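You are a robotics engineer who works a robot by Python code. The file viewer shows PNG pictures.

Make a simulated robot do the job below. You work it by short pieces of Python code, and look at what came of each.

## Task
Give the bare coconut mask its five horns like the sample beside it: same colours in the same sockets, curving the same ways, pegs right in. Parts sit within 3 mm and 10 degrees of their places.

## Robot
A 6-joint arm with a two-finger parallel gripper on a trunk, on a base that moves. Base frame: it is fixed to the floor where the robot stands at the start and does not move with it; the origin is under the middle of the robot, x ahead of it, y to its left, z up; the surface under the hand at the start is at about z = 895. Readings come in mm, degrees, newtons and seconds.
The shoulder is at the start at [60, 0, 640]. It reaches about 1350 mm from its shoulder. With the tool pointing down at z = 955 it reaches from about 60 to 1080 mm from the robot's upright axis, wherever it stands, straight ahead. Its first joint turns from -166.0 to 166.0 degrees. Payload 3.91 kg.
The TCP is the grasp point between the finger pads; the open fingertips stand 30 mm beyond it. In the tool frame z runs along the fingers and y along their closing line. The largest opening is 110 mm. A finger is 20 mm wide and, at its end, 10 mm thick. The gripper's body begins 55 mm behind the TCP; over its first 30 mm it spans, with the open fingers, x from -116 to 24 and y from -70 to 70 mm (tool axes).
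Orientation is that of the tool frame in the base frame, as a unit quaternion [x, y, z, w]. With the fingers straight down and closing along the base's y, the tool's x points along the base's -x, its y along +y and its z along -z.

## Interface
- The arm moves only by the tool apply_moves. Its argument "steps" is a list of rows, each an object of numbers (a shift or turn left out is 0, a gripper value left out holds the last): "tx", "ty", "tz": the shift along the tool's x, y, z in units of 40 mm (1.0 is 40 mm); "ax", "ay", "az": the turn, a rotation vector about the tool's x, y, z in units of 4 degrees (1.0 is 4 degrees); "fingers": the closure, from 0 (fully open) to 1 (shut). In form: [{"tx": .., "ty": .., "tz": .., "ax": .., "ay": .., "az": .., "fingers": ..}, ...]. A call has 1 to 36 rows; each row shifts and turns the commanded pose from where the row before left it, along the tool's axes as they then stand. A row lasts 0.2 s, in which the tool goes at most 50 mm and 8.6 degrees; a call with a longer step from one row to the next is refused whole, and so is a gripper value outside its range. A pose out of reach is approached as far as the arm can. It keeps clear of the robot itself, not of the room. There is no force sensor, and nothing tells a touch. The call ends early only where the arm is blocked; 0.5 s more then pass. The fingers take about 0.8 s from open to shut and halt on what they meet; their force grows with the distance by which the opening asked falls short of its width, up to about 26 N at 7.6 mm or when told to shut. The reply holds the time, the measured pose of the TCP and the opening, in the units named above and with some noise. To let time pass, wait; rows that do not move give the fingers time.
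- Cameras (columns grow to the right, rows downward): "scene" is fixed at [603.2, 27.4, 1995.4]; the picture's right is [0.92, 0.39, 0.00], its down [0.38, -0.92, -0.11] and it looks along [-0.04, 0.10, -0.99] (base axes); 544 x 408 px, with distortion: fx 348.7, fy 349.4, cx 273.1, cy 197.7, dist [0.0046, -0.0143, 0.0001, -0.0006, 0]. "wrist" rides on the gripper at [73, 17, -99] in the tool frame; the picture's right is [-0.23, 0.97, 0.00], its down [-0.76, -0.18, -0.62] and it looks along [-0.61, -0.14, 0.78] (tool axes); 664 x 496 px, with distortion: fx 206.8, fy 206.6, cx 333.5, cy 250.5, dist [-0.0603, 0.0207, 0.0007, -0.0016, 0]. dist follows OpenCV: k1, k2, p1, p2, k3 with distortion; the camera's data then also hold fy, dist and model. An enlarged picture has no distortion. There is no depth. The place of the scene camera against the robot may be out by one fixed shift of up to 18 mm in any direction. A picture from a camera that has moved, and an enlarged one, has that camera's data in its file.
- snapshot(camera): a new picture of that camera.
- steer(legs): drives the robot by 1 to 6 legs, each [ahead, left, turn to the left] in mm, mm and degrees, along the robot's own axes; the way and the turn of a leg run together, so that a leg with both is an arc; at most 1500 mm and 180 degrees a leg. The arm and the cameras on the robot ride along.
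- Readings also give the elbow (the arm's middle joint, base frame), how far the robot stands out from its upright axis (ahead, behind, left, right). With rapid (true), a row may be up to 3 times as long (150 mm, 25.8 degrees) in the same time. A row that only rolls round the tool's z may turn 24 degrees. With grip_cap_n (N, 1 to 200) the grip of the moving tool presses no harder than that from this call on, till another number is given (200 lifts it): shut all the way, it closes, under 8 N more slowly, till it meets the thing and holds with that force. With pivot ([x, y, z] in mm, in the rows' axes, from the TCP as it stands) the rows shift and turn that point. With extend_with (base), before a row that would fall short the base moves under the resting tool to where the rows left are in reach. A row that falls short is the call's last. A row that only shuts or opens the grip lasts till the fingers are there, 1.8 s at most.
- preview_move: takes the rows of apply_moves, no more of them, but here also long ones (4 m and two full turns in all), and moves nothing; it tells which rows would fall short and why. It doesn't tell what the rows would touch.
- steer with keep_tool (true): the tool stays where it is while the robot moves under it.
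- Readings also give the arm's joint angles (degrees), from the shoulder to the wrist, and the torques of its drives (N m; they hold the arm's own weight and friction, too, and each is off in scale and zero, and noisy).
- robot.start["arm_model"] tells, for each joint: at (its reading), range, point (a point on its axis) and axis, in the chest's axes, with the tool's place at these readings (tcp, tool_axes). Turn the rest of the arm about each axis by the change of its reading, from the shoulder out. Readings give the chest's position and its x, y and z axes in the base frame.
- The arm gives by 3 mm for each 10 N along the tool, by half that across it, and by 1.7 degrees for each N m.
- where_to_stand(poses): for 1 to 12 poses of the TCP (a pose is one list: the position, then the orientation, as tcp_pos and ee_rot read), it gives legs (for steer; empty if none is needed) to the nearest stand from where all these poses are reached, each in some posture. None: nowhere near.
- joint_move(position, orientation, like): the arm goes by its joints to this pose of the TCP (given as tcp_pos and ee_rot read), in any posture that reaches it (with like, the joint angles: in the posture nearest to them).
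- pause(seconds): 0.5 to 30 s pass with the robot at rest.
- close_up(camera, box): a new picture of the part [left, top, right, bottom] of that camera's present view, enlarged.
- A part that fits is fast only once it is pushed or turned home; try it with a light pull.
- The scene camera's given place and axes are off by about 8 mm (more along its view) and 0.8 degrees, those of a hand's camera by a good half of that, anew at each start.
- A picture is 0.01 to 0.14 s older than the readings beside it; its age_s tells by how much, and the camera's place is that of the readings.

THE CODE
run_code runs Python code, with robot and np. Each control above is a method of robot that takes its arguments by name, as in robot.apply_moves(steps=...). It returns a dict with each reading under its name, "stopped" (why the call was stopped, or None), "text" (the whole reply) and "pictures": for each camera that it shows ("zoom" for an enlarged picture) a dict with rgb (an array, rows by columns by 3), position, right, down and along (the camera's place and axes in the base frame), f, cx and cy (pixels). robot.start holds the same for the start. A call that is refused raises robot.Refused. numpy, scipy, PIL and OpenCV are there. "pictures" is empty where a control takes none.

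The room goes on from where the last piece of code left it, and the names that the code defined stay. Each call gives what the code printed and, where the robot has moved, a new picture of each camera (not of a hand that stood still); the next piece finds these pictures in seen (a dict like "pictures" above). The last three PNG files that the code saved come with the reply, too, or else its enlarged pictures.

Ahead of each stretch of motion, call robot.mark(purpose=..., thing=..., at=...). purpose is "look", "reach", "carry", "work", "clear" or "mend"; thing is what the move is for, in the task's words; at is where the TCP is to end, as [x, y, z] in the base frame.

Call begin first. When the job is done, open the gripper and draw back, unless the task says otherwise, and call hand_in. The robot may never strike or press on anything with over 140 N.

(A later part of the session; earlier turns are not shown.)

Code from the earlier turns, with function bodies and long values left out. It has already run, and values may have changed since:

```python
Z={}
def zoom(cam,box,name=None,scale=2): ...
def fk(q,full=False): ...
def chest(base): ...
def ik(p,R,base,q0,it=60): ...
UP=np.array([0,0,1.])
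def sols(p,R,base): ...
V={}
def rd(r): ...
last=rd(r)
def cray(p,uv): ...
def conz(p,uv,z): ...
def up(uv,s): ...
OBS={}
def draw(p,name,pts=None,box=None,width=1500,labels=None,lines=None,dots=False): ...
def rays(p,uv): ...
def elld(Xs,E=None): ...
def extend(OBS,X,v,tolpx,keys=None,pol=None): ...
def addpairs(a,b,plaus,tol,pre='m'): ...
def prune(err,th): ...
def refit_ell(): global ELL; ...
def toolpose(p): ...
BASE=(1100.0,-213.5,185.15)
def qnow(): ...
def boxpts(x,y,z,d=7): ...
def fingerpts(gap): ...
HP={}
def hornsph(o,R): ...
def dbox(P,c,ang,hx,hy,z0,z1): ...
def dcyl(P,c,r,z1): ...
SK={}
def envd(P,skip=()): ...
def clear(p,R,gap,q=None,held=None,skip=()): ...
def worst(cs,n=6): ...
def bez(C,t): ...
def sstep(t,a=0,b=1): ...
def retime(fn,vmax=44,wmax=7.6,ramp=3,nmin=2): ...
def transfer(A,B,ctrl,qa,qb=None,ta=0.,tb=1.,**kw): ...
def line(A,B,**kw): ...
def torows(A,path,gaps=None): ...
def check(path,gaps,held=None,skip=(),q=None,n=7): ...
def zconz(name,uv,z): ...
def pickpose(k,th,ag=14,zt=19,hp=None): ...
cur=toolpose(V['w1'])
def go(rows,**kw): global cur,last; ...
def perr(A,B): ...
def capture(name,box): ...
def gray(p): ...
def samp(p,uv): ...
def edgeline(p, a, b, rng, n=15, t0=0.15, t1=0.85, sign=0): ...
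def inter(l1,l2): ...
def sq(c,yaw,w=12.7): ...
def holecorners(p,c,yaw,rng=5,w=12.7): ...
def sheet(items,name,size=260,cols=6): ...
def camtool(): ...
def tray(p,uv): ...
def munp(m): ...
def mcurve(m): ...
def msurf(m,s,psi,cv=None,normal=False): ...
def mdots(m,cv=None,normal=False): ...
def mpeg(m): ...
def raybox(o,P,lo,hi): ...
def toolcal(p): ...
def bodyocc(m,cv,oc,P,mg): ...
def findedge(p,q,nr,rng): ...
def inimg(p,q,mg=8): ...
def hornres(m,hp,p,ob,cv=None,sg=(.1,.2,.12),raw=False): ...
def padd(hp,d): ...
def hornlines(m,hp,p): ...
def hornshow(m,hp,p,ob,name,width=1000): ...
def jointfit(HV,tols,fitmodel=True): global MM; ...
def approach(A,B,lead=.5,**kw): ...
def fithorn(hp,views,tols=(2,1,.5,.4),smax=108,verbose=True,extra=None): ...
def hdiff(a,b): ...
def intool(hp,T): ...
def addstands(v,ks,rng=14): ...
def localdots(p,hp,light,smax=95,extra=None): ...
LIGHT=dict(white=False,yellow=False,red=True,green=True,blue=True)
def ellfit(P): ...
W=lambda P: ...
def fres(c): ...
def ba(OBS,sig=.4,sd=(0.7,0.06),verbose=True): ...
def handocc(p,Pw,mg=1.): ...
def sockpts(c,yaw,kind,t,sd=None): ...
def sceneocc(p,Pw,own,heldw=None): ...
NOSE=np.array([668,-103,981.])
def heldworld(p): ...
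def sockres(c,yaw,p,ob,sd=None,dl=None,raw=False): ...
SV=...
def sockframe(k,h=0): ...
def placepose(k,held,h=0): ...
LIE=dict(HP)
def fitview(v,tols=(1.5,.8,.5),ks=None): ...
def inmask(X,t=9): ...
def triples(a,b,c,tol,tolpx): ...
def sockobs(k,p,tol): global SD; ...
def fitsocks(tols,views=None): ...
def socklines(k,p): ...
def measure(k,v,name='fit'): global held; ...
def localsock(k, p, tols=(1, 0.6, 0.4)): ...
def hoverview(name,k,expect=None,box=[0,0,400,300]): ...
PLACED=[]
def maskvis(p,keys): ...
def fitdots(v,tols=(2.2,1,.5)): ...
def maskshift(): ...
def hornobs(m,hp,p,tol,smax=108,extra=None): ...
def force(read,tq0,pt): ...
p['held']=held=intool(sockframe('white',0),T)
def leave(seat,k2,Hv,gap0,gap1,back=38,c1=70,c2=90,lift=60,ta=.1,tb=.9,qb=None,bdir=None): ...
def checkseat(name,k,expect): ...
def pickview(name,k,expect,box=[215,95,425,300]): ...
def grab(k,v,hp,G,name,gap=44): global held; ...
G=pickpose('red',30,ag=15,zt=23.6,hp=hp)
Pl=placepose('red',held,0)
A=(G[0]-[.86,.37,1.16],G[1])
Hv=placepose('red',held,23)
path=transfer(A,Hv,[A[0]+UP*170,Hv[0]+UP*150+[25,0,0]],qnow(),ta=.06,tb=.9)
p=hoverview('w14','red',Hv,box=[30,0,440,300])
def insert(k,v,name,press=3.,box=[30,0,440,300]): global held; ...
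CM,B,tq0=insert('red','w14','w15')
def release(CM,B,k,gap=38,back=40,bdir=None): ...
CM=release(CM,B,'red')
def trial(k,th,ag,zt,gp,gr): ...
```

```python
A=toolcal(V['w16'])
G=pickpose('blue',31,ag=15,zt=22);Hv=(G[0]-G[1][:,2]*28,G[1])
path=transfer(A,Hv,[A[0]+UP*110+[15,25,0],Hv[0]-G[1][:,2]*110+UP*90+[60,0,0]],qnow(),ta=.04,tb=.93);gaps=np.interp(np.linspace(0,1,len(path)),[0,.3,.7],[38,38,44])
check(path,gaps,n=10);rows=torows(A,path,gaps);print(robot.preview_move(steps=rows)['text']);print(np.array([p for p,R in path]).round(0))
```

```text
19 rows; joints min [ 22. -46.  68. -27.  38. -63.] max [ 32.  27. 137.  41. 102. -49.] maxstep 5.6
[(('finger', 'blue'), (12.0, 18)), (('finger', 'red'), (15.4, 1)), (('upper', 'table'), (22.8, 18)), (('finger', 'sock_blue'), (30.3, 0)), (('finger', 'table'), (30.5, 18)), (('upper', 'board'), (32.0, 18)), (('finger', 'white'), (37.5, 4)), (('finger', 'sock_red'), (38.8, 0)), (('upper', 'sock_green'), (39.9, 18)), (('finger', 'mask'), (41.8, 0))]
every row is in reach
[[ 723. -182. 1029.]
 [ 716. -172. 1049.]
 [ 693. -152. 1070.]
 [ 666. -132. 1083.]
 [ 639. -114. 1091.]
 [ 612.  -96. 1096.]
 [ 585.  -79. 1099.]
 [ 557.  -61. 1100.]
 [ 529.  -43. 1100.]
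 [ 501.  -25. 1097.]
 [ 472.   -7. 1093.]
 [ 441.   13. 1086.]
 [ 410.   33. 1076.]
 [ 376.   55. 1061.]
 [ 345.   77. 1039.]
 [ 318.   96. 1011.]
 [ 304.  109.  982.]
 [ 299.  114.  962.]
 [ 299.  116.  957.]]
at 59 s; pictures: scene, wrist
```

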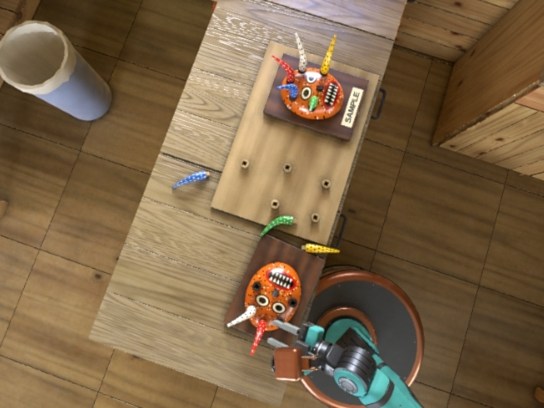

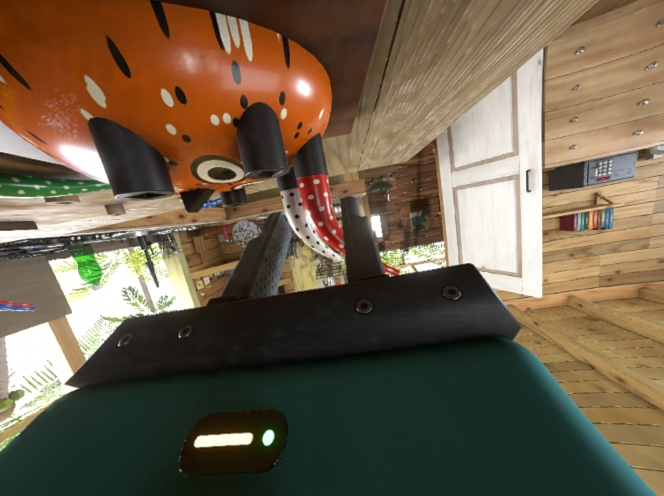

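```python
Z['sl2']['cam']='scene'
for q in [(200,215),(270,262),(380,298),(450,308),(520,350),(230,445),(355,480),(385,502),(440,515),(340,300),(318,340),(460,310),(500,392)]:
    o,d=cray(Z['sl2'],up(q,2));print(q,o+d*(58-o[0])/d[0])
p=zoom('scene',[285,300,450,408],'arm2')
Z['table1']['cam']='scene'
for q in [(535,810),(640,470),(787,0),(575,690)]: print(conz(Z['table1'],up(q,2),895.5))
```

```text
(200, 215) [  58.     55.71 1124.26]
(270, 262) [  58.     49.11 1056.58]
(380, 298) [ 58.    55.82 945.25]
(450, 308) [ 58.    67.91 866.84]
(520, 350) [ 58.    63.38 755.42]
(230, 445) [  58.    -44.72 1015.77]
(355, 480) [ 58.   -46.43 880.  ]
(385, 502) [ 58.   -54.98 834.04]
(440, 515) [ 58.   -54.97 757.16]
(340, 300) [ 58.    45.87 981.94]
(318, 340) [ 58.    21.68 984.11]
(460, 310) [ 58.    69.48 854.36]
(500, 392) [ 58.    33.08 755.37]
[ 811.42 -392.36  895.5 ]
[769.85 128.74 895.5 ]
[706.59 959.29 895.5 ]
[ 801.34 -213.42  895.5 ]
at 59 s; pictures: arm2.png
```

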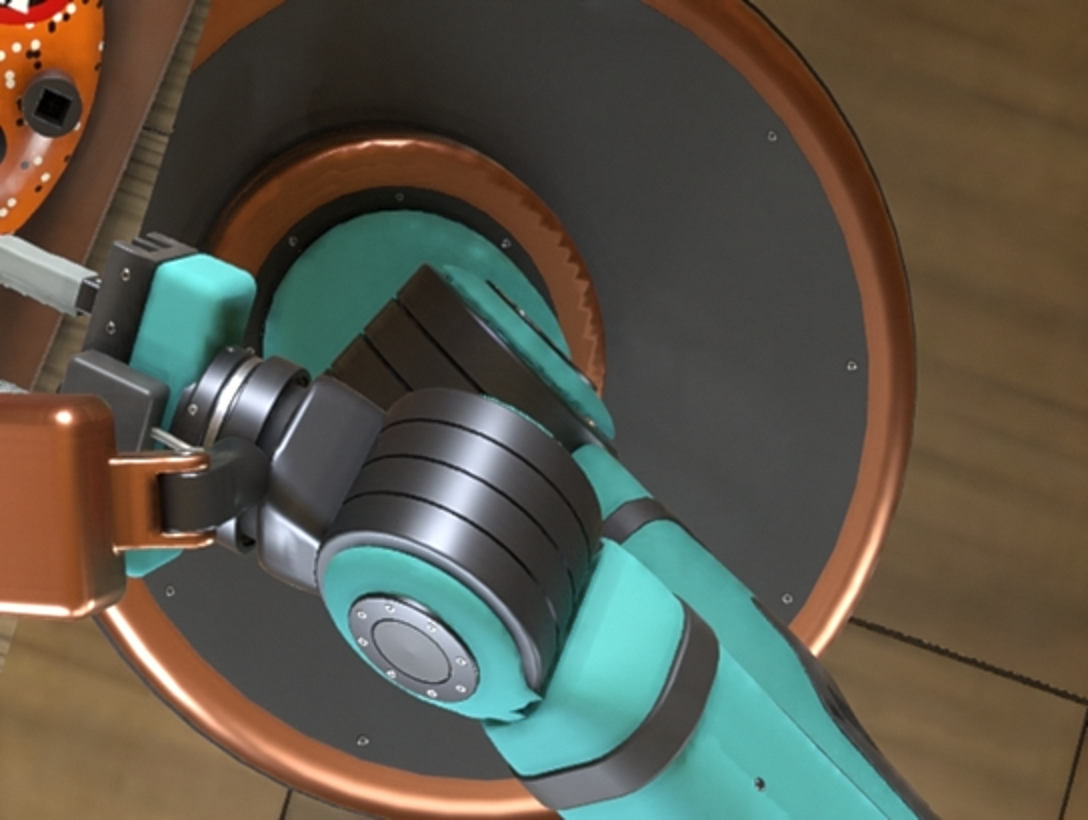

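```python
robot.mark(purpose='reach',thing='blue horn',at=G[0].round(1).tolist())
go(rows);print(perr(cur,Hv))
hp=pickview('w17','blue',Hv)
```

```text
time_s: 64.1
tcp_pos: [298.7, 114.4, 951.1]
ee_rot: [0.892, 0.364, 0.25, -0.098]
finger_gap: 44.4
joint angles: [22.9, 26.5, 0.0, 70.2, -27.3, 98.4, -62.5]
joint torques: [-0.09, -50.93, 0.18, -21.81, -0.61, 0.47, 0.02]
elbow: [749.2, -128.0, 1151.1]
joints allow a turn about the tool's z of: [230.0, -110.0]
robot x, y, heading: [1100.7, -215.5, -174.8]
stands out: [913.0, 305.0, 305.0, 440.0]
chest position: [1039.4, -220.2, 639.4]
chest axes: [[-0.9959, -0.0899, -0.0047], [0.0899, -0.9959, 0.0016], [-0.0048, 0.0012, 1.0]]
(array([ 0.95, -1.65, -4.78]), array([-0.25, -0.55,  0.37]))
  w17 [(22, 0.04), (87, 0.05), (22, 0.01)]
  sd [0.16 0.05 0.13 0.08 0.19 0.26]
  horn vs known (array([ 1.35, -0.38,  1.39]), array([-0.16, -0.61, -0.01]))
at 64 s; pictures: scene, wrist, fit.png
```

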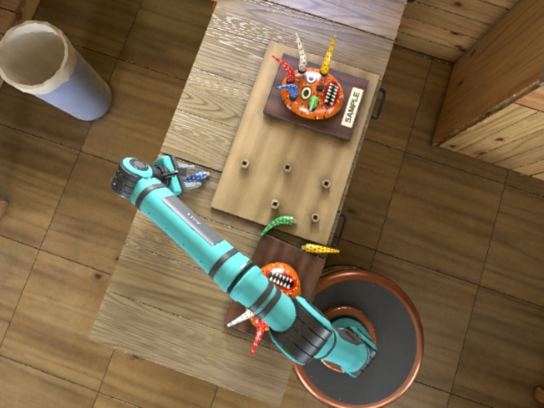

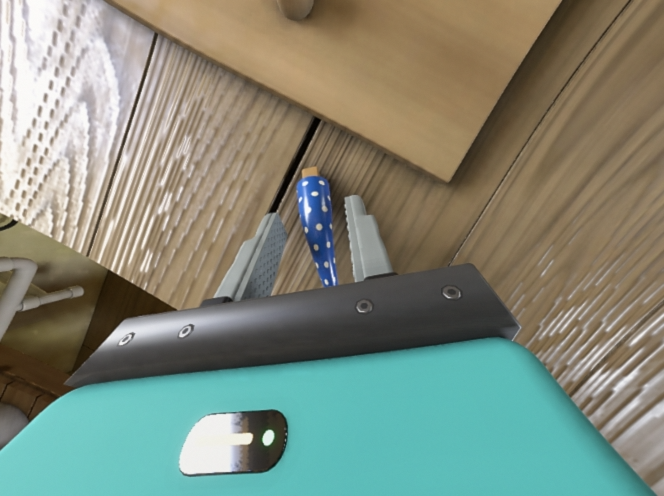

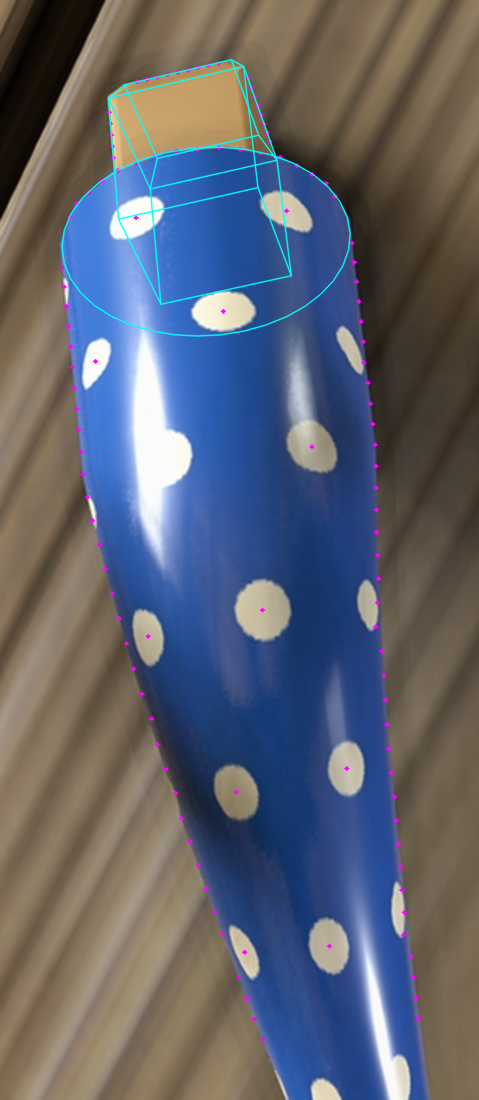

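```python
G=pickpose('blue',31,ag=15,zt=22,hp=hp);off=hp[0]-HP['blue'][0]
grab('blue','w17',hp,G,'w18')
```

```text
5 rows; joints min [ 23.  27.  70. -27.  96. -62.] max [ 24.  27.  73. -27.  98. -61.] maxstep 1.1
[(('finger', 'table'), (7.8, 4)), (('finger', 'blue'), (8.6, 4)), (('upper', 'table'), (23.0, 0))]
time_s: 66.0
tcp_pos: [308.9, 123.6, 932.7]
ee_rot: [0.895, 0.358, 0.247, -0.099]
finger_gap: 23.3
joint angles: [23.8, 25.8, 0.0, 73.3, -27.1, 95.6, -61.3]
joint torques: [0.13, -51.19, 0.16, -22.11, -0.8, 0.63, 0.07]
elbow: [755.0, -124.8, 1154.6]
joints allow a turn about the tool's z of: [230.0, -110.0]
robot x, y, heading: [1100.7, -215.5, -174.8]
stands out: [901.0, 305.0, 305.0, 448.0]
chest position: [1039.4, -220.1, 639.4]
chest axes: [[-0.9959, -0.0899, -0.0047], [0.0899, -0.9959, 0.0017], [-0.0049, 0.0013, 1.0]]
  w18 [(12, 0.03), (27, 0.05), (24, 0.01)]
  sd [0.23 0.08 0.18 0.11 0.26 0.42]
  held [ 7.89  0.26 34.61] grip point [ 0.05  0.18 21.83] vs plan (array([ 0.09,  0.26, -0.2 ]), array([-0.59,  0.2 , -0.36]))
at 66 s; pictures: scene, wrist, fit.png
```

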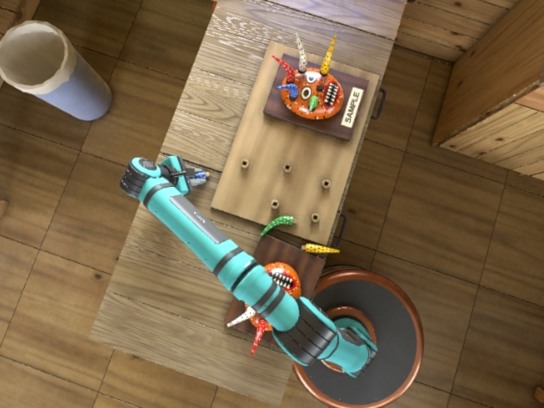

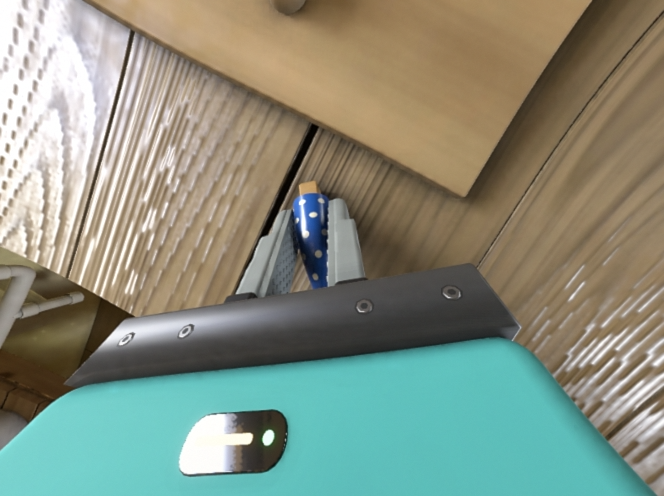

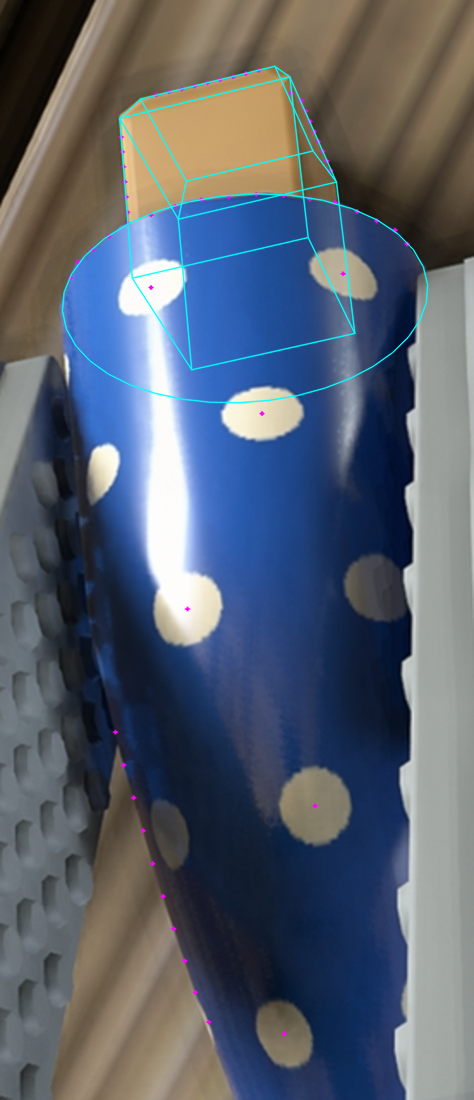

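```python
LIE['blue']=HP.pop('blue')
Pl=placepose('blue',held,0);print(Pl[0],Pl[1][:,2],sols(*Pl,BASE)[0].round(0));print(worst([clear(*Pl,33,sols(*Pl,BASE)[0])],8))
A=(G[0]-off,G[1]);Hv=placepose('blue',held,21)
path=transfer(A,Hv,[A[0]+UP*170,Hv[0]+UP*130+[5,45,0]],qnow(),ta=.06,tb=.85)
check(path,24,held=held,n=12);rows=torows(A,path);print(robot.preview_move(steps=rows)['text'])
print(np.array([p for p,R in path]).round(0)[-8:])
```

```text
[ 703.28 -157.43 1010.25] [ 0.35 -0.39 -0.85] [  24.  -15.  114.   15.  109. -151.]
[(('finger', 'sock_blue'), (4.3, 0)), (('finger', 'red'), (4.7, 0)), (('finger', 'sock_red'), (9.7, 0)), (('rail', 'white'), (15.8, 0)), (('finger', 'mask'), (20.0, 0)), (('finger', 'sock_green'), (27.8, 0)), (('rail', 'red'), (31.5, 0)), (('finger', 'white'), (33.7, 0))]
21 rows; joints min [  24.  -15.   70.  -27.   96. -152.] max [ 28.  27. 112.  16. 117. -62.] maxstep 6.6
[(('held', 'sock_blue'), (6.0, 20)), (('held', 'table'), (9.2, 0)), (('finger', 'table'), (14.8, 0)), (('finger', 'red'), (14.8, 20)), (('held', 'mask'), (23.5, 20)), (('finger', 'sock_blue'), (23.8, 20)), (('held', 'red'), (25.6, 20)), (('upper', 'table'), (27.3, 0)), (('finger', 'sock_red'), (27.8, 20)), (('rail', 'white'), (30.7, 20)), (('held', 'sock_red'), (31.2, 20)), (('copper', 'table'), (33.1, 0))]
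would fall short: row 15, 16, 17 (row 15: joint 5 at its end (1 is at the shoulder); short by 19.0 mm and 5.0 degrees; no clear posture reaches the last pose from here; it does with the base -100.0 mm ahead and 0.0 to the left; it does with the tool turned by [-9.0, 9.0, -8.0] degrees about the base axes; with extend_with the robot looks for a place from which the rows are in reach)
[[ 572.  -42. 1102.]
 [ 596.  -59. 1102.]
 [ 622.  -78. 1099.]
 [ 653. -102. 1092.]
 [ 683. -127. 1076.]
 [ 700. -147. 1054.]
 [ 703. -155. 1037.]
 [ 703. -157. 1031.]]
at 66 s; pictures: scene, wrist
```

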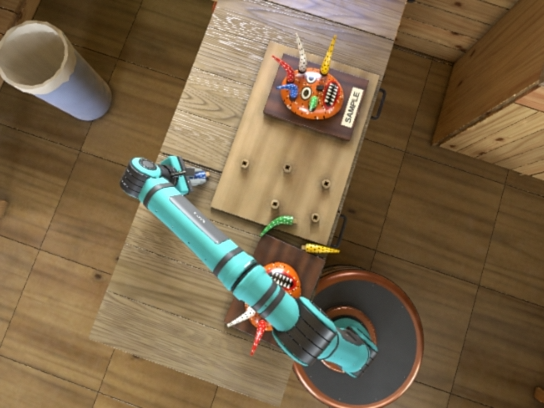

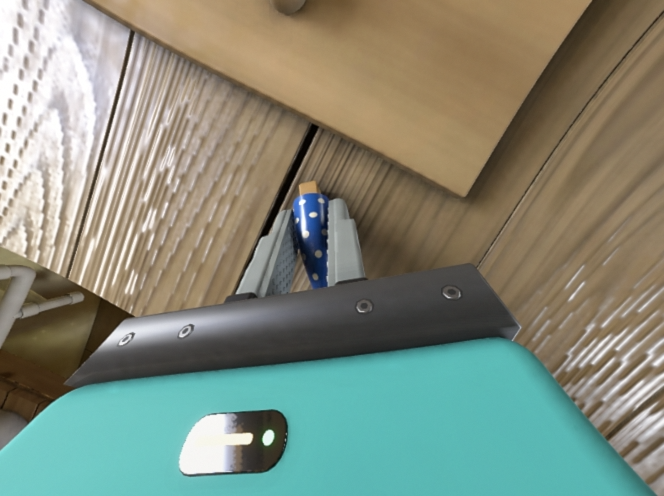

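```python
def transfer2(A,B,ctrl,qa,qb=None,ta=0.,tb=1.,**kw):
    qa,ok=ik(*A,BASE,qa)
    if qb is None: qb=sols(*B,BASE)[0]
    qb,ok=ik(*B,BASE,qb);c,Rb=chest(BASE)
    def fn(t):
        P=bez([A[0]]+ctrl+[B[0]],t);q=qa+(qb-qa)*t;q[3:]=(qa+(qb-qa)*sstep(t,ta,tb))[3:];Pc=Rb.T@(P-c)
        for _ in range(20):
            pp,RR,pts,axs,_T=fk(q,True);e=Pc-pp
            if np.linalg.norm(e)<1e-3: break
            q[:3]+=np.degrees(np.linalg.solve(np.cross(axs[:3],pp-pts[:3]).T,e))
        return P,Rb@RR
    return retime(fn,**kw)
path=transfer2(A,Hv,[A[0]+UP*160,Hv[0]+UP*80+[0,45,0]],qnow(),ta=.06,tb=.92)
check(path,24,held=held,n=12);rows=torows(A,path);print(robot.preview_move(steps=rows)['text'])
print(np.array([p for p,R in path]).round(0)[-8:],[perr(x,Hv)[1] for x in path[-4:]])
```

```text
19 rows; joints min [  24.  -16.   72.  -27.   96. -150.] max [ 28.  26. 112.  16. 111. -61.] maxstep 6.9
[(('held', 'sock_blue'), (6.0, 18)), (('held', 'table'), (9.5, 0)), (('finger', 'table'), (14.8, 0)), (('finger', 'red'), (14.8, 18)), (('held', 'mask'), (23.5, 18)), (('finger', 'sock_blue'), (23.8, 18)), (('held', 'red'), (25.6, 18)), (('finger', 'sock_red'), (27.8, 18)), (('upper', 'table'), (28.9, 0)), (('rail', 'white'), (30.7, 18)), (('held', 'sock_red'), (31.2, 18)), (('held', 'nose'), (31.5, 15))]
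would fall short: row 16, 17 (row 16: the arm would meet the robot's body; short by 6.0 mm and 1.0 degrees; no clear posture reaches the last pose from here; it does with the base -100.0 mm ahead and 0.0 to the left; it does with the tool turned by [-9.0, 9.0, -8.0] degrees about the base axes; with extend_with the robot looks for a place from which the rows are in reach)
[[ 566.  -40. 1077.]
 [ 591.  -57. 1077.]
 [ 617.  -76. 1076.]
 [ 643.  -96. 1072.]
 [ 672. -119. 1064.]
 [ 695. -142. 1050.]
 [ 703. -154. 1036.]
 [ 703. -157. 1031.]] [array([ 3.63,  2.34, -5.76]), array([ 0.76,  2.08, -1.99]), array([ 0.21,  0.61, -0.46]), array([-0.,  0., -0.])]
at 66 s; pictures: scene, wrist
```

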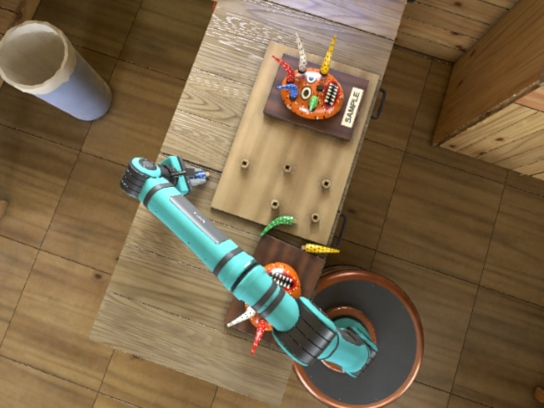

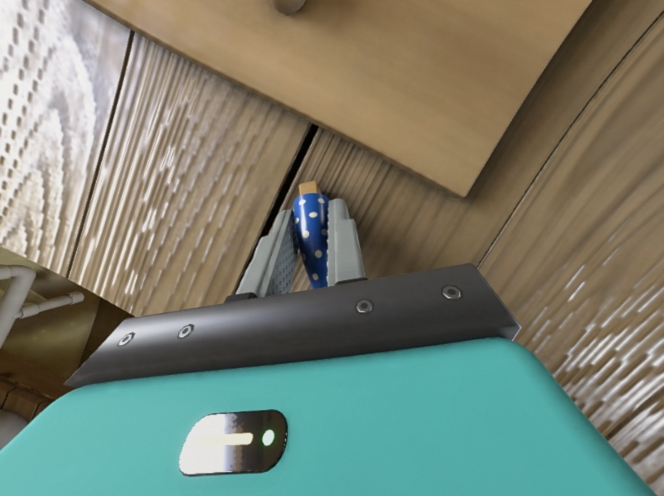

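```python
def pv(B,A0=None,q=None):
    A0=A0 or A
    path=transfer2(A0,B,[A0[0]+UP*60,B[0]*[1,1,0]+UP*(B[0][2])+[-60,60,0]],qnow() if q is None else q,vmax=60,wmax=12)
    t=robot.preview_move(steps=torows(A0,path))['text'];return len(path),sols(*B,BASE)[0].round(0),t[:330]
for h in(0,21,30,40): print('blue',h,*pv(placepose('blue',held,h)))
for th in(30,35):
    Gg=pickpose('green',th,15,23.6);hg=intool(HP['green'],Gg)
    for h in(0,22): print('green',th,h,*pv(placepose('green',hg,h)))
```

```text
blue 0 13 [  24.  -15.  114.   15.  109. -151.] would fall short: row 12, 13 (row 12: the arm would meet the robot's body; short by 8.0 mm and 1.0 degrees; no clear posture reaches the last pose from here; it does with the base -100.0 mm ahead and 0.0 to the left; it does with the tool turned by [-9.0, 9.0, -8.0] degrees about the base axes; with extend_with the robot looks f
blue 21 13 [  24.  -15.  112.   16.  111. -150.] would fall short: row 11, 12, 13 (row 11: the arm would meet the robot's body; short by 7.0 mm and 1.0 degrees; no clear posture reaches the last pose from here; it does with the base -100.0 mm ahead and 0.0 to the left; it does with the tool turned by [-9.0, 9.0, -8.0] degrees about the base axes; with extend_with the robot loo
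blue 30 13 [  24.  -15.  111.   16.  112. -150.] would fall short: row 11, 12, 13 (row 11: the arm would meet the robot's body; short by 16.0 mm and 3.0 degrees; no clear posture reaches the last pose from here; it does with the base -100.0 mm ahead and 0.0 to the left; it does with the tool turned by [-9.0, 9.0, -8.0] degrees about the base axes; with extend_with the robot lo
blue 40 13 [  24.  -15.  110.   16.  113. -149.] would fall short: row 11, 12, 13 (row 11: the arm would meet the robot's body; short by 26.0 mm and 5.0 degrees; no clear posture reaches the last pose from here; it does with the base -100.0 mm ahead and 0.0 to the left; it does with the tool turned by [-9.0, 9.0, -8.0] degrees about the base axes; with extend_with the robot lo
green 30 0 13 [  50.  -13.  121.   43.  116. -132.] would fall short: row 12, 13 (row 12: joint 5 at its end (1 is at the shoulder); short by 18.0 mm and 2.0 degrees; no clear posture reaches the last pose from here; it does with the base -71.0 mm ahead and 71.0 to the left; it does with the tool turned by [0.0, 7.0, -13.0] degrees about the base axes; with extend_with the robot 
green 30 22 13 [  50.  -13.  119.   44.  118. -130.] would fall short: row 11, 12, 13 (row 11: joint 5 at its end (1 is at the shoulder); short by 45.0 mm and 8.0 degrees; no clear posture reaches the last pose from here; it does with the base -100.0 mm ahead and 0.0 to the left; it does with the tool turned by [0.0, 7.0, -13.0] degrees about the base axes; with extend_with the ro
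green 35 0 13 [  49.  -14.  120.   41.  114. -131.] every row is in reach
green 35 22 13 [  49.  -14.  118.   41.  116. -129.] every row is in reach
at 66 s; pictures: scene, wrist
```

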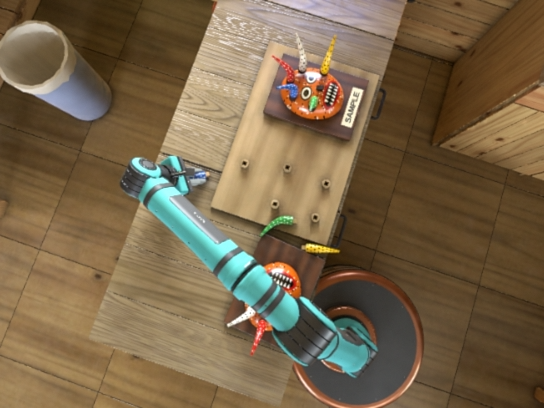

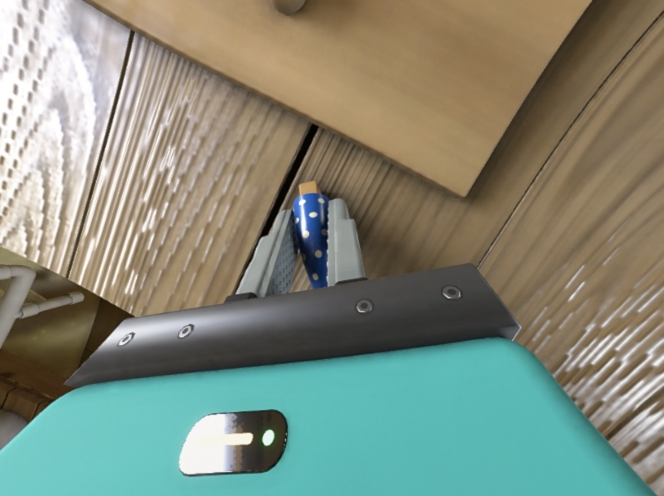

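```python
B0=BASE
for b in [(1130,-60,185.15),(1132,-8,185.15)]:
    print(b)
    print('  blue',[sols(*placepose('blue',held,h),b)[0].round(0).tolist() for h in(0,30)])
    for k,th,zt in(('yellow',25,23),('yellow',35,23),('green',30,23.6)):
        Gg=pickpose(k,th,15,zt);hg=intool(HP[k],Gg)
        print('  ',k,th,sols(*Gg,b)[0].round(0),[sols(*placepose(k,hg,h),b)[0].round(0).tolist() for h in(0,30)])
for q in [(915,495),(990,505),(1012,470),(1078,160),(1025,125)]: print(zconz('gy1',q,820),zconz('gy1',q,700))
print(zconz('r1',(1060,325),650),zconz('r1',(1060,325),450))
```

```text
(1130, -60, 185.15)
  blue [[4.0, -15.0, 114.0, 24.0, 102.0, -131.0], [4.0, -15.0, 111.0, 24.0, 105.0, -130.0]]
   yellow 25 [ 36. -29. 130.  21.  63. 125.] [[-1.0, -30.0, 129.0, -8.0, 33.0, 11.0], [-1.0, -30.0, 126.0, -8.0, 36.0, 10.0]]
   yellow 35 [ 42. -31. 134.  32.  59. 114.] [[-1.0, -27.0, 124.0, -5.0, 44.0, 8.0], [-1.0, -27.0, 121.0, -5.0, 47.0, 7.0]]
   green 30 [ 20.  -0. 108. -15.  99. -30.] [[31.0, -19.0, 126.0, 54.0, 103.0, -117.0], [31.0, -20.0, 123.0, 55.0, 105.0, -115.0]]
(1132, -8, 185.15)
  blue [[-3.0, -14.0, 113.0, 26.0, 99.0, -125.0], [-3.0, -14.0, 110.0, 26.0, 102.0, -124.0]]
   yellow 25 [ 27. -31. 132.  18.  61. 135.] [[-11.0, -29.0, 128.0, -21.0, 35.0, 28.0], [-11.0, -29.0, 125.0, -20.0, 38.0, 26.0]]
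   yellow 35 [ 32. -34. 135.  29.  56. 124.] [[-10.0, -26.0, 124.0, -13.0, 45.0, 21.0], [-10.0, -26.0, 120.0, -12.0, 48.0, 20.0]]
   green 30 [ 15.  -1. 109. -13. 100. -25.] [[23.0, -21.0, 127.0, 57.0, 97.0, -113.0], [23.0, -22.0, 124.0, 58.0, 99.0, -110.0]]
[788.49  95.1  820.  ] [807.02 100.89 700.  ]
[808.47 100.58 820.  ] [829.06 106.94 700.  ]
[810.53 111.8  820.  ] [831.33 119.31 700.  ]
[796.03 198.23 820.  ] [815.34 214.62 700.  ]
[778.91 201.57 820.  ] [796.46 218.3  700.  ]
[798.78 342.45 650.  ] [827.28 387.85 450.  ]
at 66 s; pictures: none, as the robot has not moved
```

```python
full=transfer2(A,Hv,[A[0]+UP*160,Hv[0]+UP*80+[0,45,0]],qnow(),ta=.06,tb=.92)
Mid=full[10];print(Mid[0])
path=transfer2(A,Mid,[A[0]+UP*110,Mid[0]+[-110,75,0]],qnow(),ta=.1,tb=1)
q=check(path,24,held=held,n=4);rows=torows(A,path);t=robot.preview_move(steps=rows)['text'];print(t)
assert 'every row' in t
for s in np.linspace(0,1,4):
    BASE=(B0[0]+28*s,B0[1]+170*s,B0[2]);q,_=ik(*Mid,BASE,q);print(q.round(0),worst([clear(*Mid,24,q,held)],3))
BASE=B0
robot.mark(purpose='carry',thing='blue horn',at=Pl[0].round(1).tolist())
go(rows);print(perr(cur,Mid));c1=cur
r=robot.steer(legs=[[-43,-167,0]],keep_tool=True);last=rd(r);cur=toolpose(robot.snapshot(camera='wrist')['pictures']['wrist']);print(perr(cur,c1))
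```

```text
[ 541.63  -22.78 1075.99]
13 rows; joints min [  24.    0.   71.  -27.   96. -116.] max [ 27.  26.  91.  -1. 105. -61.] maxstep 7.4
[(('held', 'table'), (9.5, 0)), (('finger', 'table'), (14.9, 0)), (('upper', 'table'), (28.8, 0)), (('copper', 'table'), (33.8, 0))]
every row is in reach
[  26.    0.   91.   -1.  105. -116.] [(('held', 'white'), (99.1, 0)), (('finger', 'sock_yellow'), (99.5, 0)), (('held', 'sock_yellow'), (100.2, 0))]
[  21.   -1.   92.    1.  105. -111.] [(('held', 'white'), (99.1, 0)), (('finger', 'sock_yellow'), (99.5, 0)), (('held', 'sock_yellow'), (100.2, 0))]
[  15.   -1.   92.    2.  105. -105.] [(('held', 'white'), (99.1, 0)), (('finger', 'sock_yellow'), (99.5, 0)), (('held', 'sock_yellow'), (100.2, 0))]
[ 10.  -1.  92.   4. 105. -99.] [(('held', 'white'), (99.1, 0)), (('finger', 'sock_yellow'), (99.5, 0)), (('held', 'sock_yellow'), (100.2, 0))]
time_s: 69.0
tcp_pos: [541.4, -23.9, 1075.1]
ee_rot: [0.669, 0.73, 0.055, 0.127]
finger_gap: 23.3
joint angles: [26.3, -0.6, 0.0, 91.1, -0.6, 105.1, -116.3]
joint torques: [0.63, -24.49, 0.16, -22.27, -0.03, 0.76, 0.03]
elbow: [1003.6, -205.0, 1232.5]
joints allow a turn about the tool's z of: [270.0, -40.0]
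robot x, y, heading: [1100.7, -215.5, -174.8]
stands out: [651.0, 305.0, 305.0, 352.0]
chest position: [1039.0, -219.8, 639.0]
chest axes: [[-0.9959, -0.0899, -0.0027], [0.0899, -0.996, 0.0008], [-0.0027, 0.0006, 1.0]]
(array([ 0.2 , -1.41, -0.78]), array([ 0.12, -0.08, -0.27]))
time_s: 73.4
tcp_pos: [541.2, -26.1, 1074.8]
ee_rot: [0.669, 0.73, 0.055, 0.126]
finger_gap: 23.3
joint angles: [9.4, -1.6, 0.0, 92.2, 4.1, 104.6, -98.7]
joint torques: [-0.63, -23.88, 0.41, -22.1, 0.05, 0.64, 0.05]
elbow: [1038.4, -47.5, 1235.1]
robot x, y, heading: [1126.6, -44.2, -174.7]
stands out: [686.0, 305.0, 305.0, 305.0]
chest position: [1066.3, -51.6, 638.8]
chest axes: [[-0.9959, -0.09, -0.0029], [0.09, -0.9959, 0.0003], [-0.0029, 0.0, 1.0]]
(array([-0.22, -0.94,  0.4 ]), array([-0.01,  0.09, -0.05]))
at 73 s; pictures: scene, wrist
```

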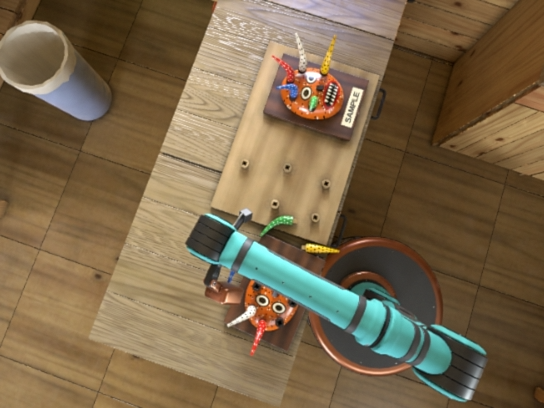

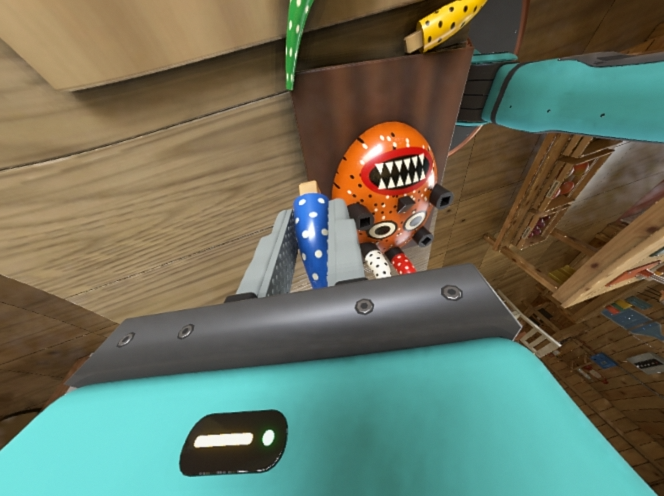

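```python
BASE=(1126.2,-45.0,185.16)
p=capture('w19',[270,0,500,290]);p['held']=held;p['dl']=np.zeros(6);p['horns']={k:HP[k] for k in PLACED};p['SD']=np.array([12.8,12.9])
fitdots('w19',tols=(3.5,2,1,.5))
for v in('w11','w14','w16','w19'):
    for k,uv in V[v]['match'].items(): OBS[str(k)][v]=uv
X,err=ba(OBS,verbose=False)
for a,b in(('s0','w19'),('s0','w14'),('s0','w16'),('s0','w11'),('w14','w16')): print(addpairs(a,b,lambda X:inmask(X,2.5),0.3),end=' ')
X,err=ba(OBS,verbose=False);print([extend(OBS,X,v,2.5,keys=maskvis(V[v],[k for k in X if k[0]=='m'])) for v in('s0','w0','w1','w14','w16','w11','w19')])
X,err=ba(OBS,verbose=False);print({k:round(e,1) for k,e in err.items() if e>1.2});prune(err,2.5);X,err=ba(OBS);refit_ell()
draw(p,'w19',dots=True,lines=sum([socklines(k,p) for k in SK],[]))
```

```text
w19 dl [-0.34 -0.61  0.05 -0.01  0.09  0.14] dots {np.str_('m0'): 0.4, np.str_('m1'): 0.2, np.str_('m2'): 0.1, np.str_('m3'): 0.2, np.str_('m5'): 0.9, np.str_('m6'): 0.7, np.str_('m7'): 1.1, np.str_('m8'): 1.0, np.str_('m9'): 1.0, np.str_('m10'): 0.1, np.str_('m11'): 1.4, np.str_('m12'): 0.7, np.str_('m13'): 0.9, np.str_('m14'): 1.1, np.str_('m15'): 0.3, np.str_('m18'): 0.4, np.str_('m59'): 0.3, np.str_('m62'): 0.3, np.str_('m70'): 0.6, np.str_('m75'): 0.8, np.str_('hg38'): 0.9, np.str_('hg41'): 0.9, np.str_('hg43'): 0.7, np.str_('hy53'): 1.1, np.str_('hy54'): 0.4, np.str_('hy55'): 0.5, np.str_('hy56'): 0.3} sd [0.22 0.19 0.18]
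18 3 1 0 6 [0, 0, 1, 3, 3, 5, 0]
{('S2_0', 'w1'): 3.2, ('S2_1', 'w1'): 2.0, ('S4_0', 'w1'): 1.5}
wrist [11.33  1.14  6.11  0.04  0.74  0.26] +- [0.2  0.21 0.33 0.03 0.04 0.03]  in tool [ 65.85  26.96 -94.93] fres 1.2
scene [ 7.7  -8.07  8.3   0.43 -0.11 -0.24] +- [1.67 1.57 1.13 0.08 0.09 0.04]
  s0 107 med 0.13 max 0.97 None
  w0 43 med 0.08 max 0.58 [-0.04  1.   -0.25  0.02 -0.01 -0.02]
  w1 75 med 0.10 max 3.20 [-1.14 -0.62  0.35 -0.    0.05  0.  ]
  w11 14 med 0.13 max 0.41 [ 0.28  0.53 -0.24  0.08  0.04  0.03]
  w14 17 med 0.09 max 0.30 [-0.2  -0.3   0.13  0.02  0.04  0.04]
  w16 18 med 0.12 max 0.82 [0.36 0.06 0.03 0.06 0.   0.  ]
  w19 45 med 0.05 max 0.52 [-0.36 -0.38  0.01 -0.02  0.04  0.08]
  w2 26 med 0.15 max 0.68 [-0.89 -0.78  0.32  0.01  0.05 -0.08]
  w3 13 med 0.12 max 0.19 [-0.32  0.17 -0.87 -0.03 -0.   -0.08]
  w5 8 med 0.14 max 0.26 [ 0.53 -0.55  0.76 -0.06 -0.07 -0.05]
  w6 11 med 0.16 max 0.23 [-0.27  0.94  0.08  0.01 -0.07  0.02]
  w7 7 med 0.07 max 0.09 [ 1.99 -0.29  0.52 -0.04 -0.01 -0.03]
  w8 7 med 0.12 max 0.17 [ 0.05  0.18 -0.83 -0.02  0.02 -0.04]
ell [ 668.94 -113.87  927.44   75.19   96.21   43.01   -0.9 ] [0.2 0.1 1.3 0.1 0.2 0.2 0.3 0.3 0.  0.1 0.6 0.4 0.1 0.2 0.6 0.1 0.3 0.  0.3 0.3 0.3 0.2 0.1 0.3 0.4 0.1 0.  0.  0.  1.9 0.3 0.1 0.1 0.1 0.1 0.2 0.3 0.1 0.6
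 0.8 0.3 0.2 0.  0.4 0.2 0.5 0.1 1.2 0.1 0.1 0.  0.4 0.1 0.5 0.  0.2 0.  0.  0.2 0.2 0.4 0.  0.3 0.1]
at 73 s; pictures: w19.png
```

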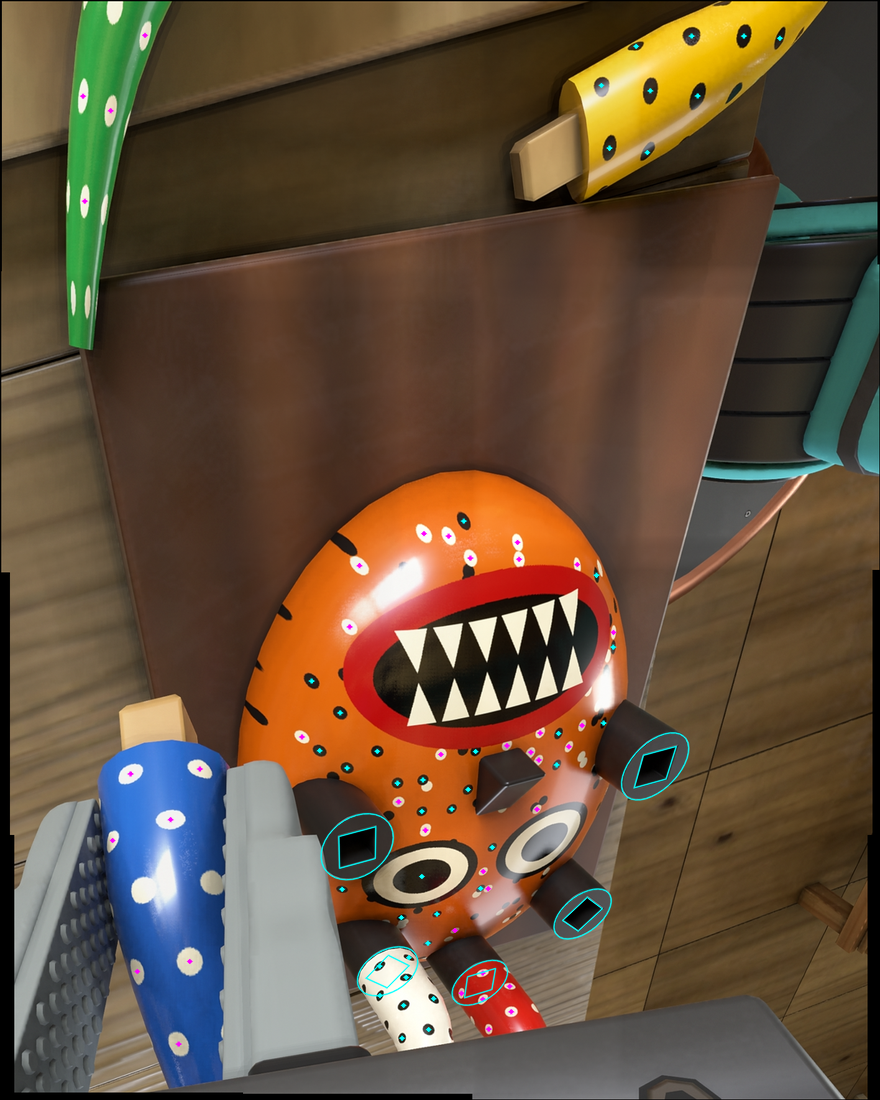

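```python
for k in('yellow','blue','green'): SV[k]+=['w14','w19']
SV['red']+=['w14'];V['w14']['SD']=np.array([12.85,12.9])
ob=fitsocks([.8,.5,.4])
for k in PLACED: HP[k]=sockframe(k)
HV={'yellow':['s0','w0','w19'],'green':['s0','w0','w1','w2','w19']}
for k in HV: localdots(V['w19'],HP[k],LIGHT[k])
OB=jointfit(HV,[1,.5],fitmodel=False)
rel=measure('blue','w19')
A=toolcal(V['w19']);Hv=placepose('blue',held,22);Pl=placepose('blue',held,0)
path=transfer(A,Hv,[A[0]+[80,-40,15],Hv[0]+UP*60+[0,25,0]],qnow(),ta=0,tb=.8)
check(path,24,held=held,n=10);rows=torows(A,path);print(robot.preview_move(steps=rows+torows(Hv,[placepose('blue',held,-4)]))['text'])
```

```text
yellow [613.23 -98.94 978.06] 179.13 {'s0': (83, 0.16), 'b3': (82, 0.09), 'w0': (75, 0.16), 'w1': (75, 0.08), 'w5': (96, 0.09), 'w6': (90, 0.09), 'w14': (97, 0.07), 'w19': (89, 0.08)}
white [ 625.21 -164.02  976.77] 224.11 {'s0': (82, 0.11), 'b2': (82, 0.07), 'w0': (54, 0.08), 'w1': (82, 0.03), 'w5': (97, 0.12), 'w6': (70, 0.11)}
red [ 667.81 -188.77  976.21] 269.04 {'s0': (83, 0.09), 'b2': (84, 0.1), 'w0': (98, 0.11), 'w5': (89, 0.12), 'w6': (88, 0.11), 'w14': (90, 0.11)}
blue [ 711.27 -165.46  976.7 ] 314.07 {'s0': (83, 0.12), 'b2': (84, 0.07), 'w0': (75, 0.15), 'w5': (88, 0.13), 'w6': (90, 0.12), 'w14': (94, 0.1), 'w19': (97, 0.18)}
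green [ 725.2  -100.68  978.07] -0.7 {'s0': (84, 0.13), 'b2': (83, 0.08), 'b3': (83, 0.07), 'w5': (94, 0.11), 'w6': (96, 0.12), 'w14': (65, 0.16), 'w19': (98, 0.19)}
{'b2': array([12.77, 12.43]), 'b3': array([12.8 , 12.31]), 's0': array([12.72, 12.25]), 'w0': array([12.7, 12.7]), 'w1': array([12.87, 12.85]), 'w14': array([12.91, 13.15]), 'w19': array([12.68, 12.95]), 'w5': array([12.83, 13.62]), 'w6': array([12.83, 13.62])}
yellow s0 [(32, 0.07), (126, 0.13), (34, 0.1)]
yellow w0 [(12, 0.12), (106, 0.07), (21, 0.1)]
yellow w19 [(14, 0.15), (63, 0.09), (36, 0.07)]
green s0 [(26, 0.05), (124, 0.1), (36, 0.21)]
green w0 [(28, 0.09), (125, 0.09), (29, 0.12)]
green w1 [(32, 0.04), (125, 0.09), (33, 0.11)]
green w2 [(26, 0.1), (127, 0.1), (29, 0.09)]
green w19 [(8, 0.06), (51, 0.16), (0, None)]
yellow [708.66  57.57 907.23] a [0.92 0.29 0.27] c [ 0.27  0.06 -0.96] az 17.39
green [637.28 116.63 919.55] a [-0.96 -0.28 -0.02] c [ 0.28 -0.96 -0.01] az -163.92
  w19 [(14, 0.04), (26, 0.04), (24, 0.01)]
  sd [0.23 0.08 0.18 0.11 0.27 0.44]
  held [ 7.79  0.12 34.78] change (array([-0.1 , -0.15,  0.16]), array([ 0.05,  0.07, -0.04]))
  in socket frame: base [-216.2   -15.46   64.64] peg tip [-219.06   -8.81   51.5 ] turn [ 22.29  18.93 -33.42]
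11 rows; joints min [   2.  -15.   93.    4.  103. -129.] max [  9.  -2. 112.  25. 108. -99.] maxstep 5.2
[(('held', 'sock_blue'), (7.0, 10)), (('finger', 'red'), (15.1, 10)), (('held', 'mask'), (24.2, 10)), (('finger', 'sock_blue'), (24.9, 10)), (('held', 'red'), (25.8, 10)), (('finger', 'sock_red'), (28.8, 10)), (('rail', 'white'), (31.6, 10)), (('held', 'sock_red'), (31.6, 10)), (('finger', 'mask'), (39.7, 10)), (('finger', 'sock_green'), (40.6, 10))]
every row is in reach
at 73 s; pictures: scene, wrist, fit.png
```

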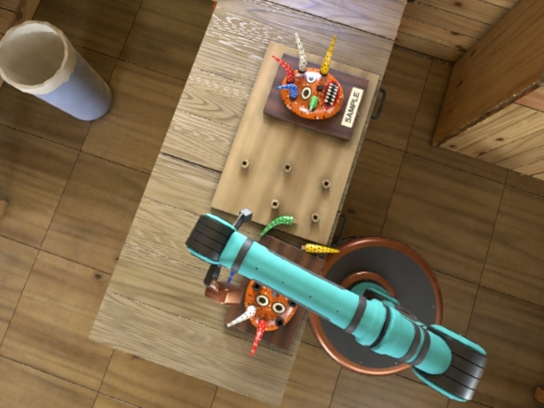

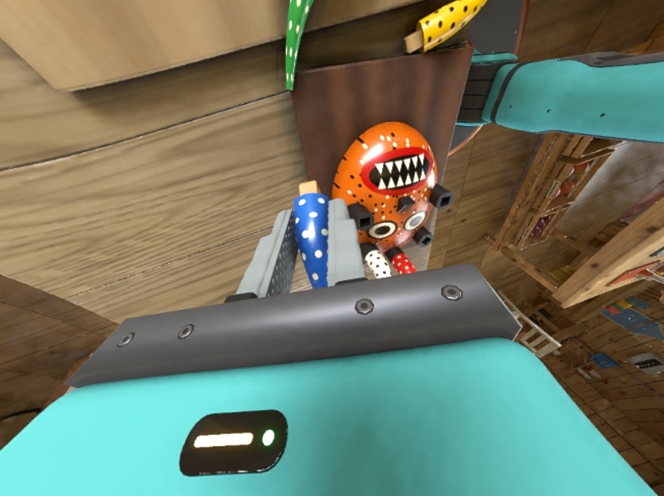

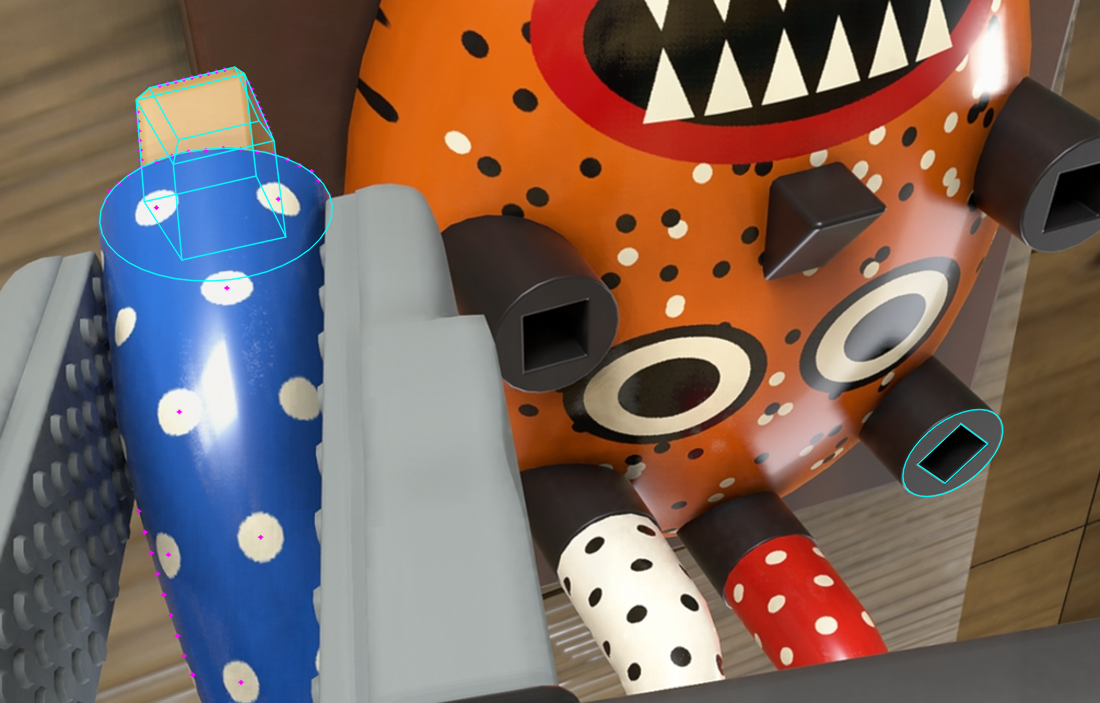

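```python
NOSE[2]=990
robot.mark(purpose='carry',thing='blue horn',at=Pl[0].round(1).tolist())
go(rows);print(perr(cur,Hv))
p=hoverview('w20','blue',Hv,box=[130,0,540,290])
draw(p,'w20',dots=True,lines=sum([socklines(k,p) for k in SK],[]))
rel=measure('blue','w20');keep=p['dl'].copy()
localsock('blue',p);rel=measure('blue','w20')
```

```text
time_s: 76.9
tcp_pos: [704.0, -156.9, 1032.0]
ee_rot: [0.383, 0.883, -0.11, 0.248]
finger_gap: 23.3
joint angles: [1.7, -15.4, 0.0, 111.9, 24.6, 103.3, -128.2]
joint torques: [0.41, -8.33, 0.56, -22.19, 0.34, 0.88, 0.04]
elbow: [1180.1, -43.5, 1224.7]
joints allow a turn about the tool's z of: [280.0, -30.0]
robot x, y, heading: [1126.6, -44.3, -174.7]
stands out: [550.0, 305.0, 305.0, 305.0]
chest position: [1066.4, -52.1, 638.8]
chest axes: [[-0.9959, -0.09, -0.0017], [0.09, -0.9959, 0.0], [-0.0017, -0.0002, 1.0]]
(array([ 1.28,  1.01, -0.97]), array([ 0.1 ,  0.08, -0.02]))
  w20 dl [-1.35 -0.09  0.29 -0.02 -0.05 -0.01] dots {np.str_('m5'): 0.6, np.str_('m58'): 0.4, np.str_('m59'): 0.2, np.str_('m61'): 0.1, np.str_('m62'): 0.4, np.str_('m63'): 2.0, np.str_('m64'): 0.8, np.str_('m71'): 0.8, np.str_('m75'): 0.2, np.str_('m76'): 2.3, np.str_('m78'): 0.5, np.str_('m79'): 0.3, np.str_('m80'): 1.9, np.str_('m81'): 0.8, np.str_('m83'): 0.5, np.str_('m86'): 0.7, np.str_('m88'): 0.3, np.str_('m91'): 0.5, np.str_('m93'): 0.8, np.str_('m98'): 1.8, np.str_('m102'): 2.0} sd [0.15 0.1  0.12]
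  w20 [(14, 0.03), (27, 0.06), (24, 0.01)]
  sd [0.22 0.08 0.17 0.11 0.26 0.42]
  held [ 7.88  0.18 34.55] change (array([ 0.09,  0.07, -0.23]), array([ 0.05, -0.08,  0.09]))
  in socket frame: base [-0.91  0.66 21.54] peg tip [-0.91  0.67  6.54] turn [ 0.04 -0.01 -0.13]
  local socket shift [ 0.04 -0.04  0.07] [12.71 12.94]
  w20 [(12, 0.05), (27, 0.07), (24, 0.01)]
  sd [0.3  0.1  0.24 0.14 0.3  0.43]
  held [ 7.85  0.17 34.63] change (array([-0.03, -0.02,  0.08]), array([-0.01,  0.05, -0.02]))
  in socket frame: base [-0.78  0.64 21.55] peg tip [-0.79  0.65  6.55] turn [ 0.03  0.04 -0.11]
at 77 s; pictures: scene, wrist, w20.png, fit.png
```

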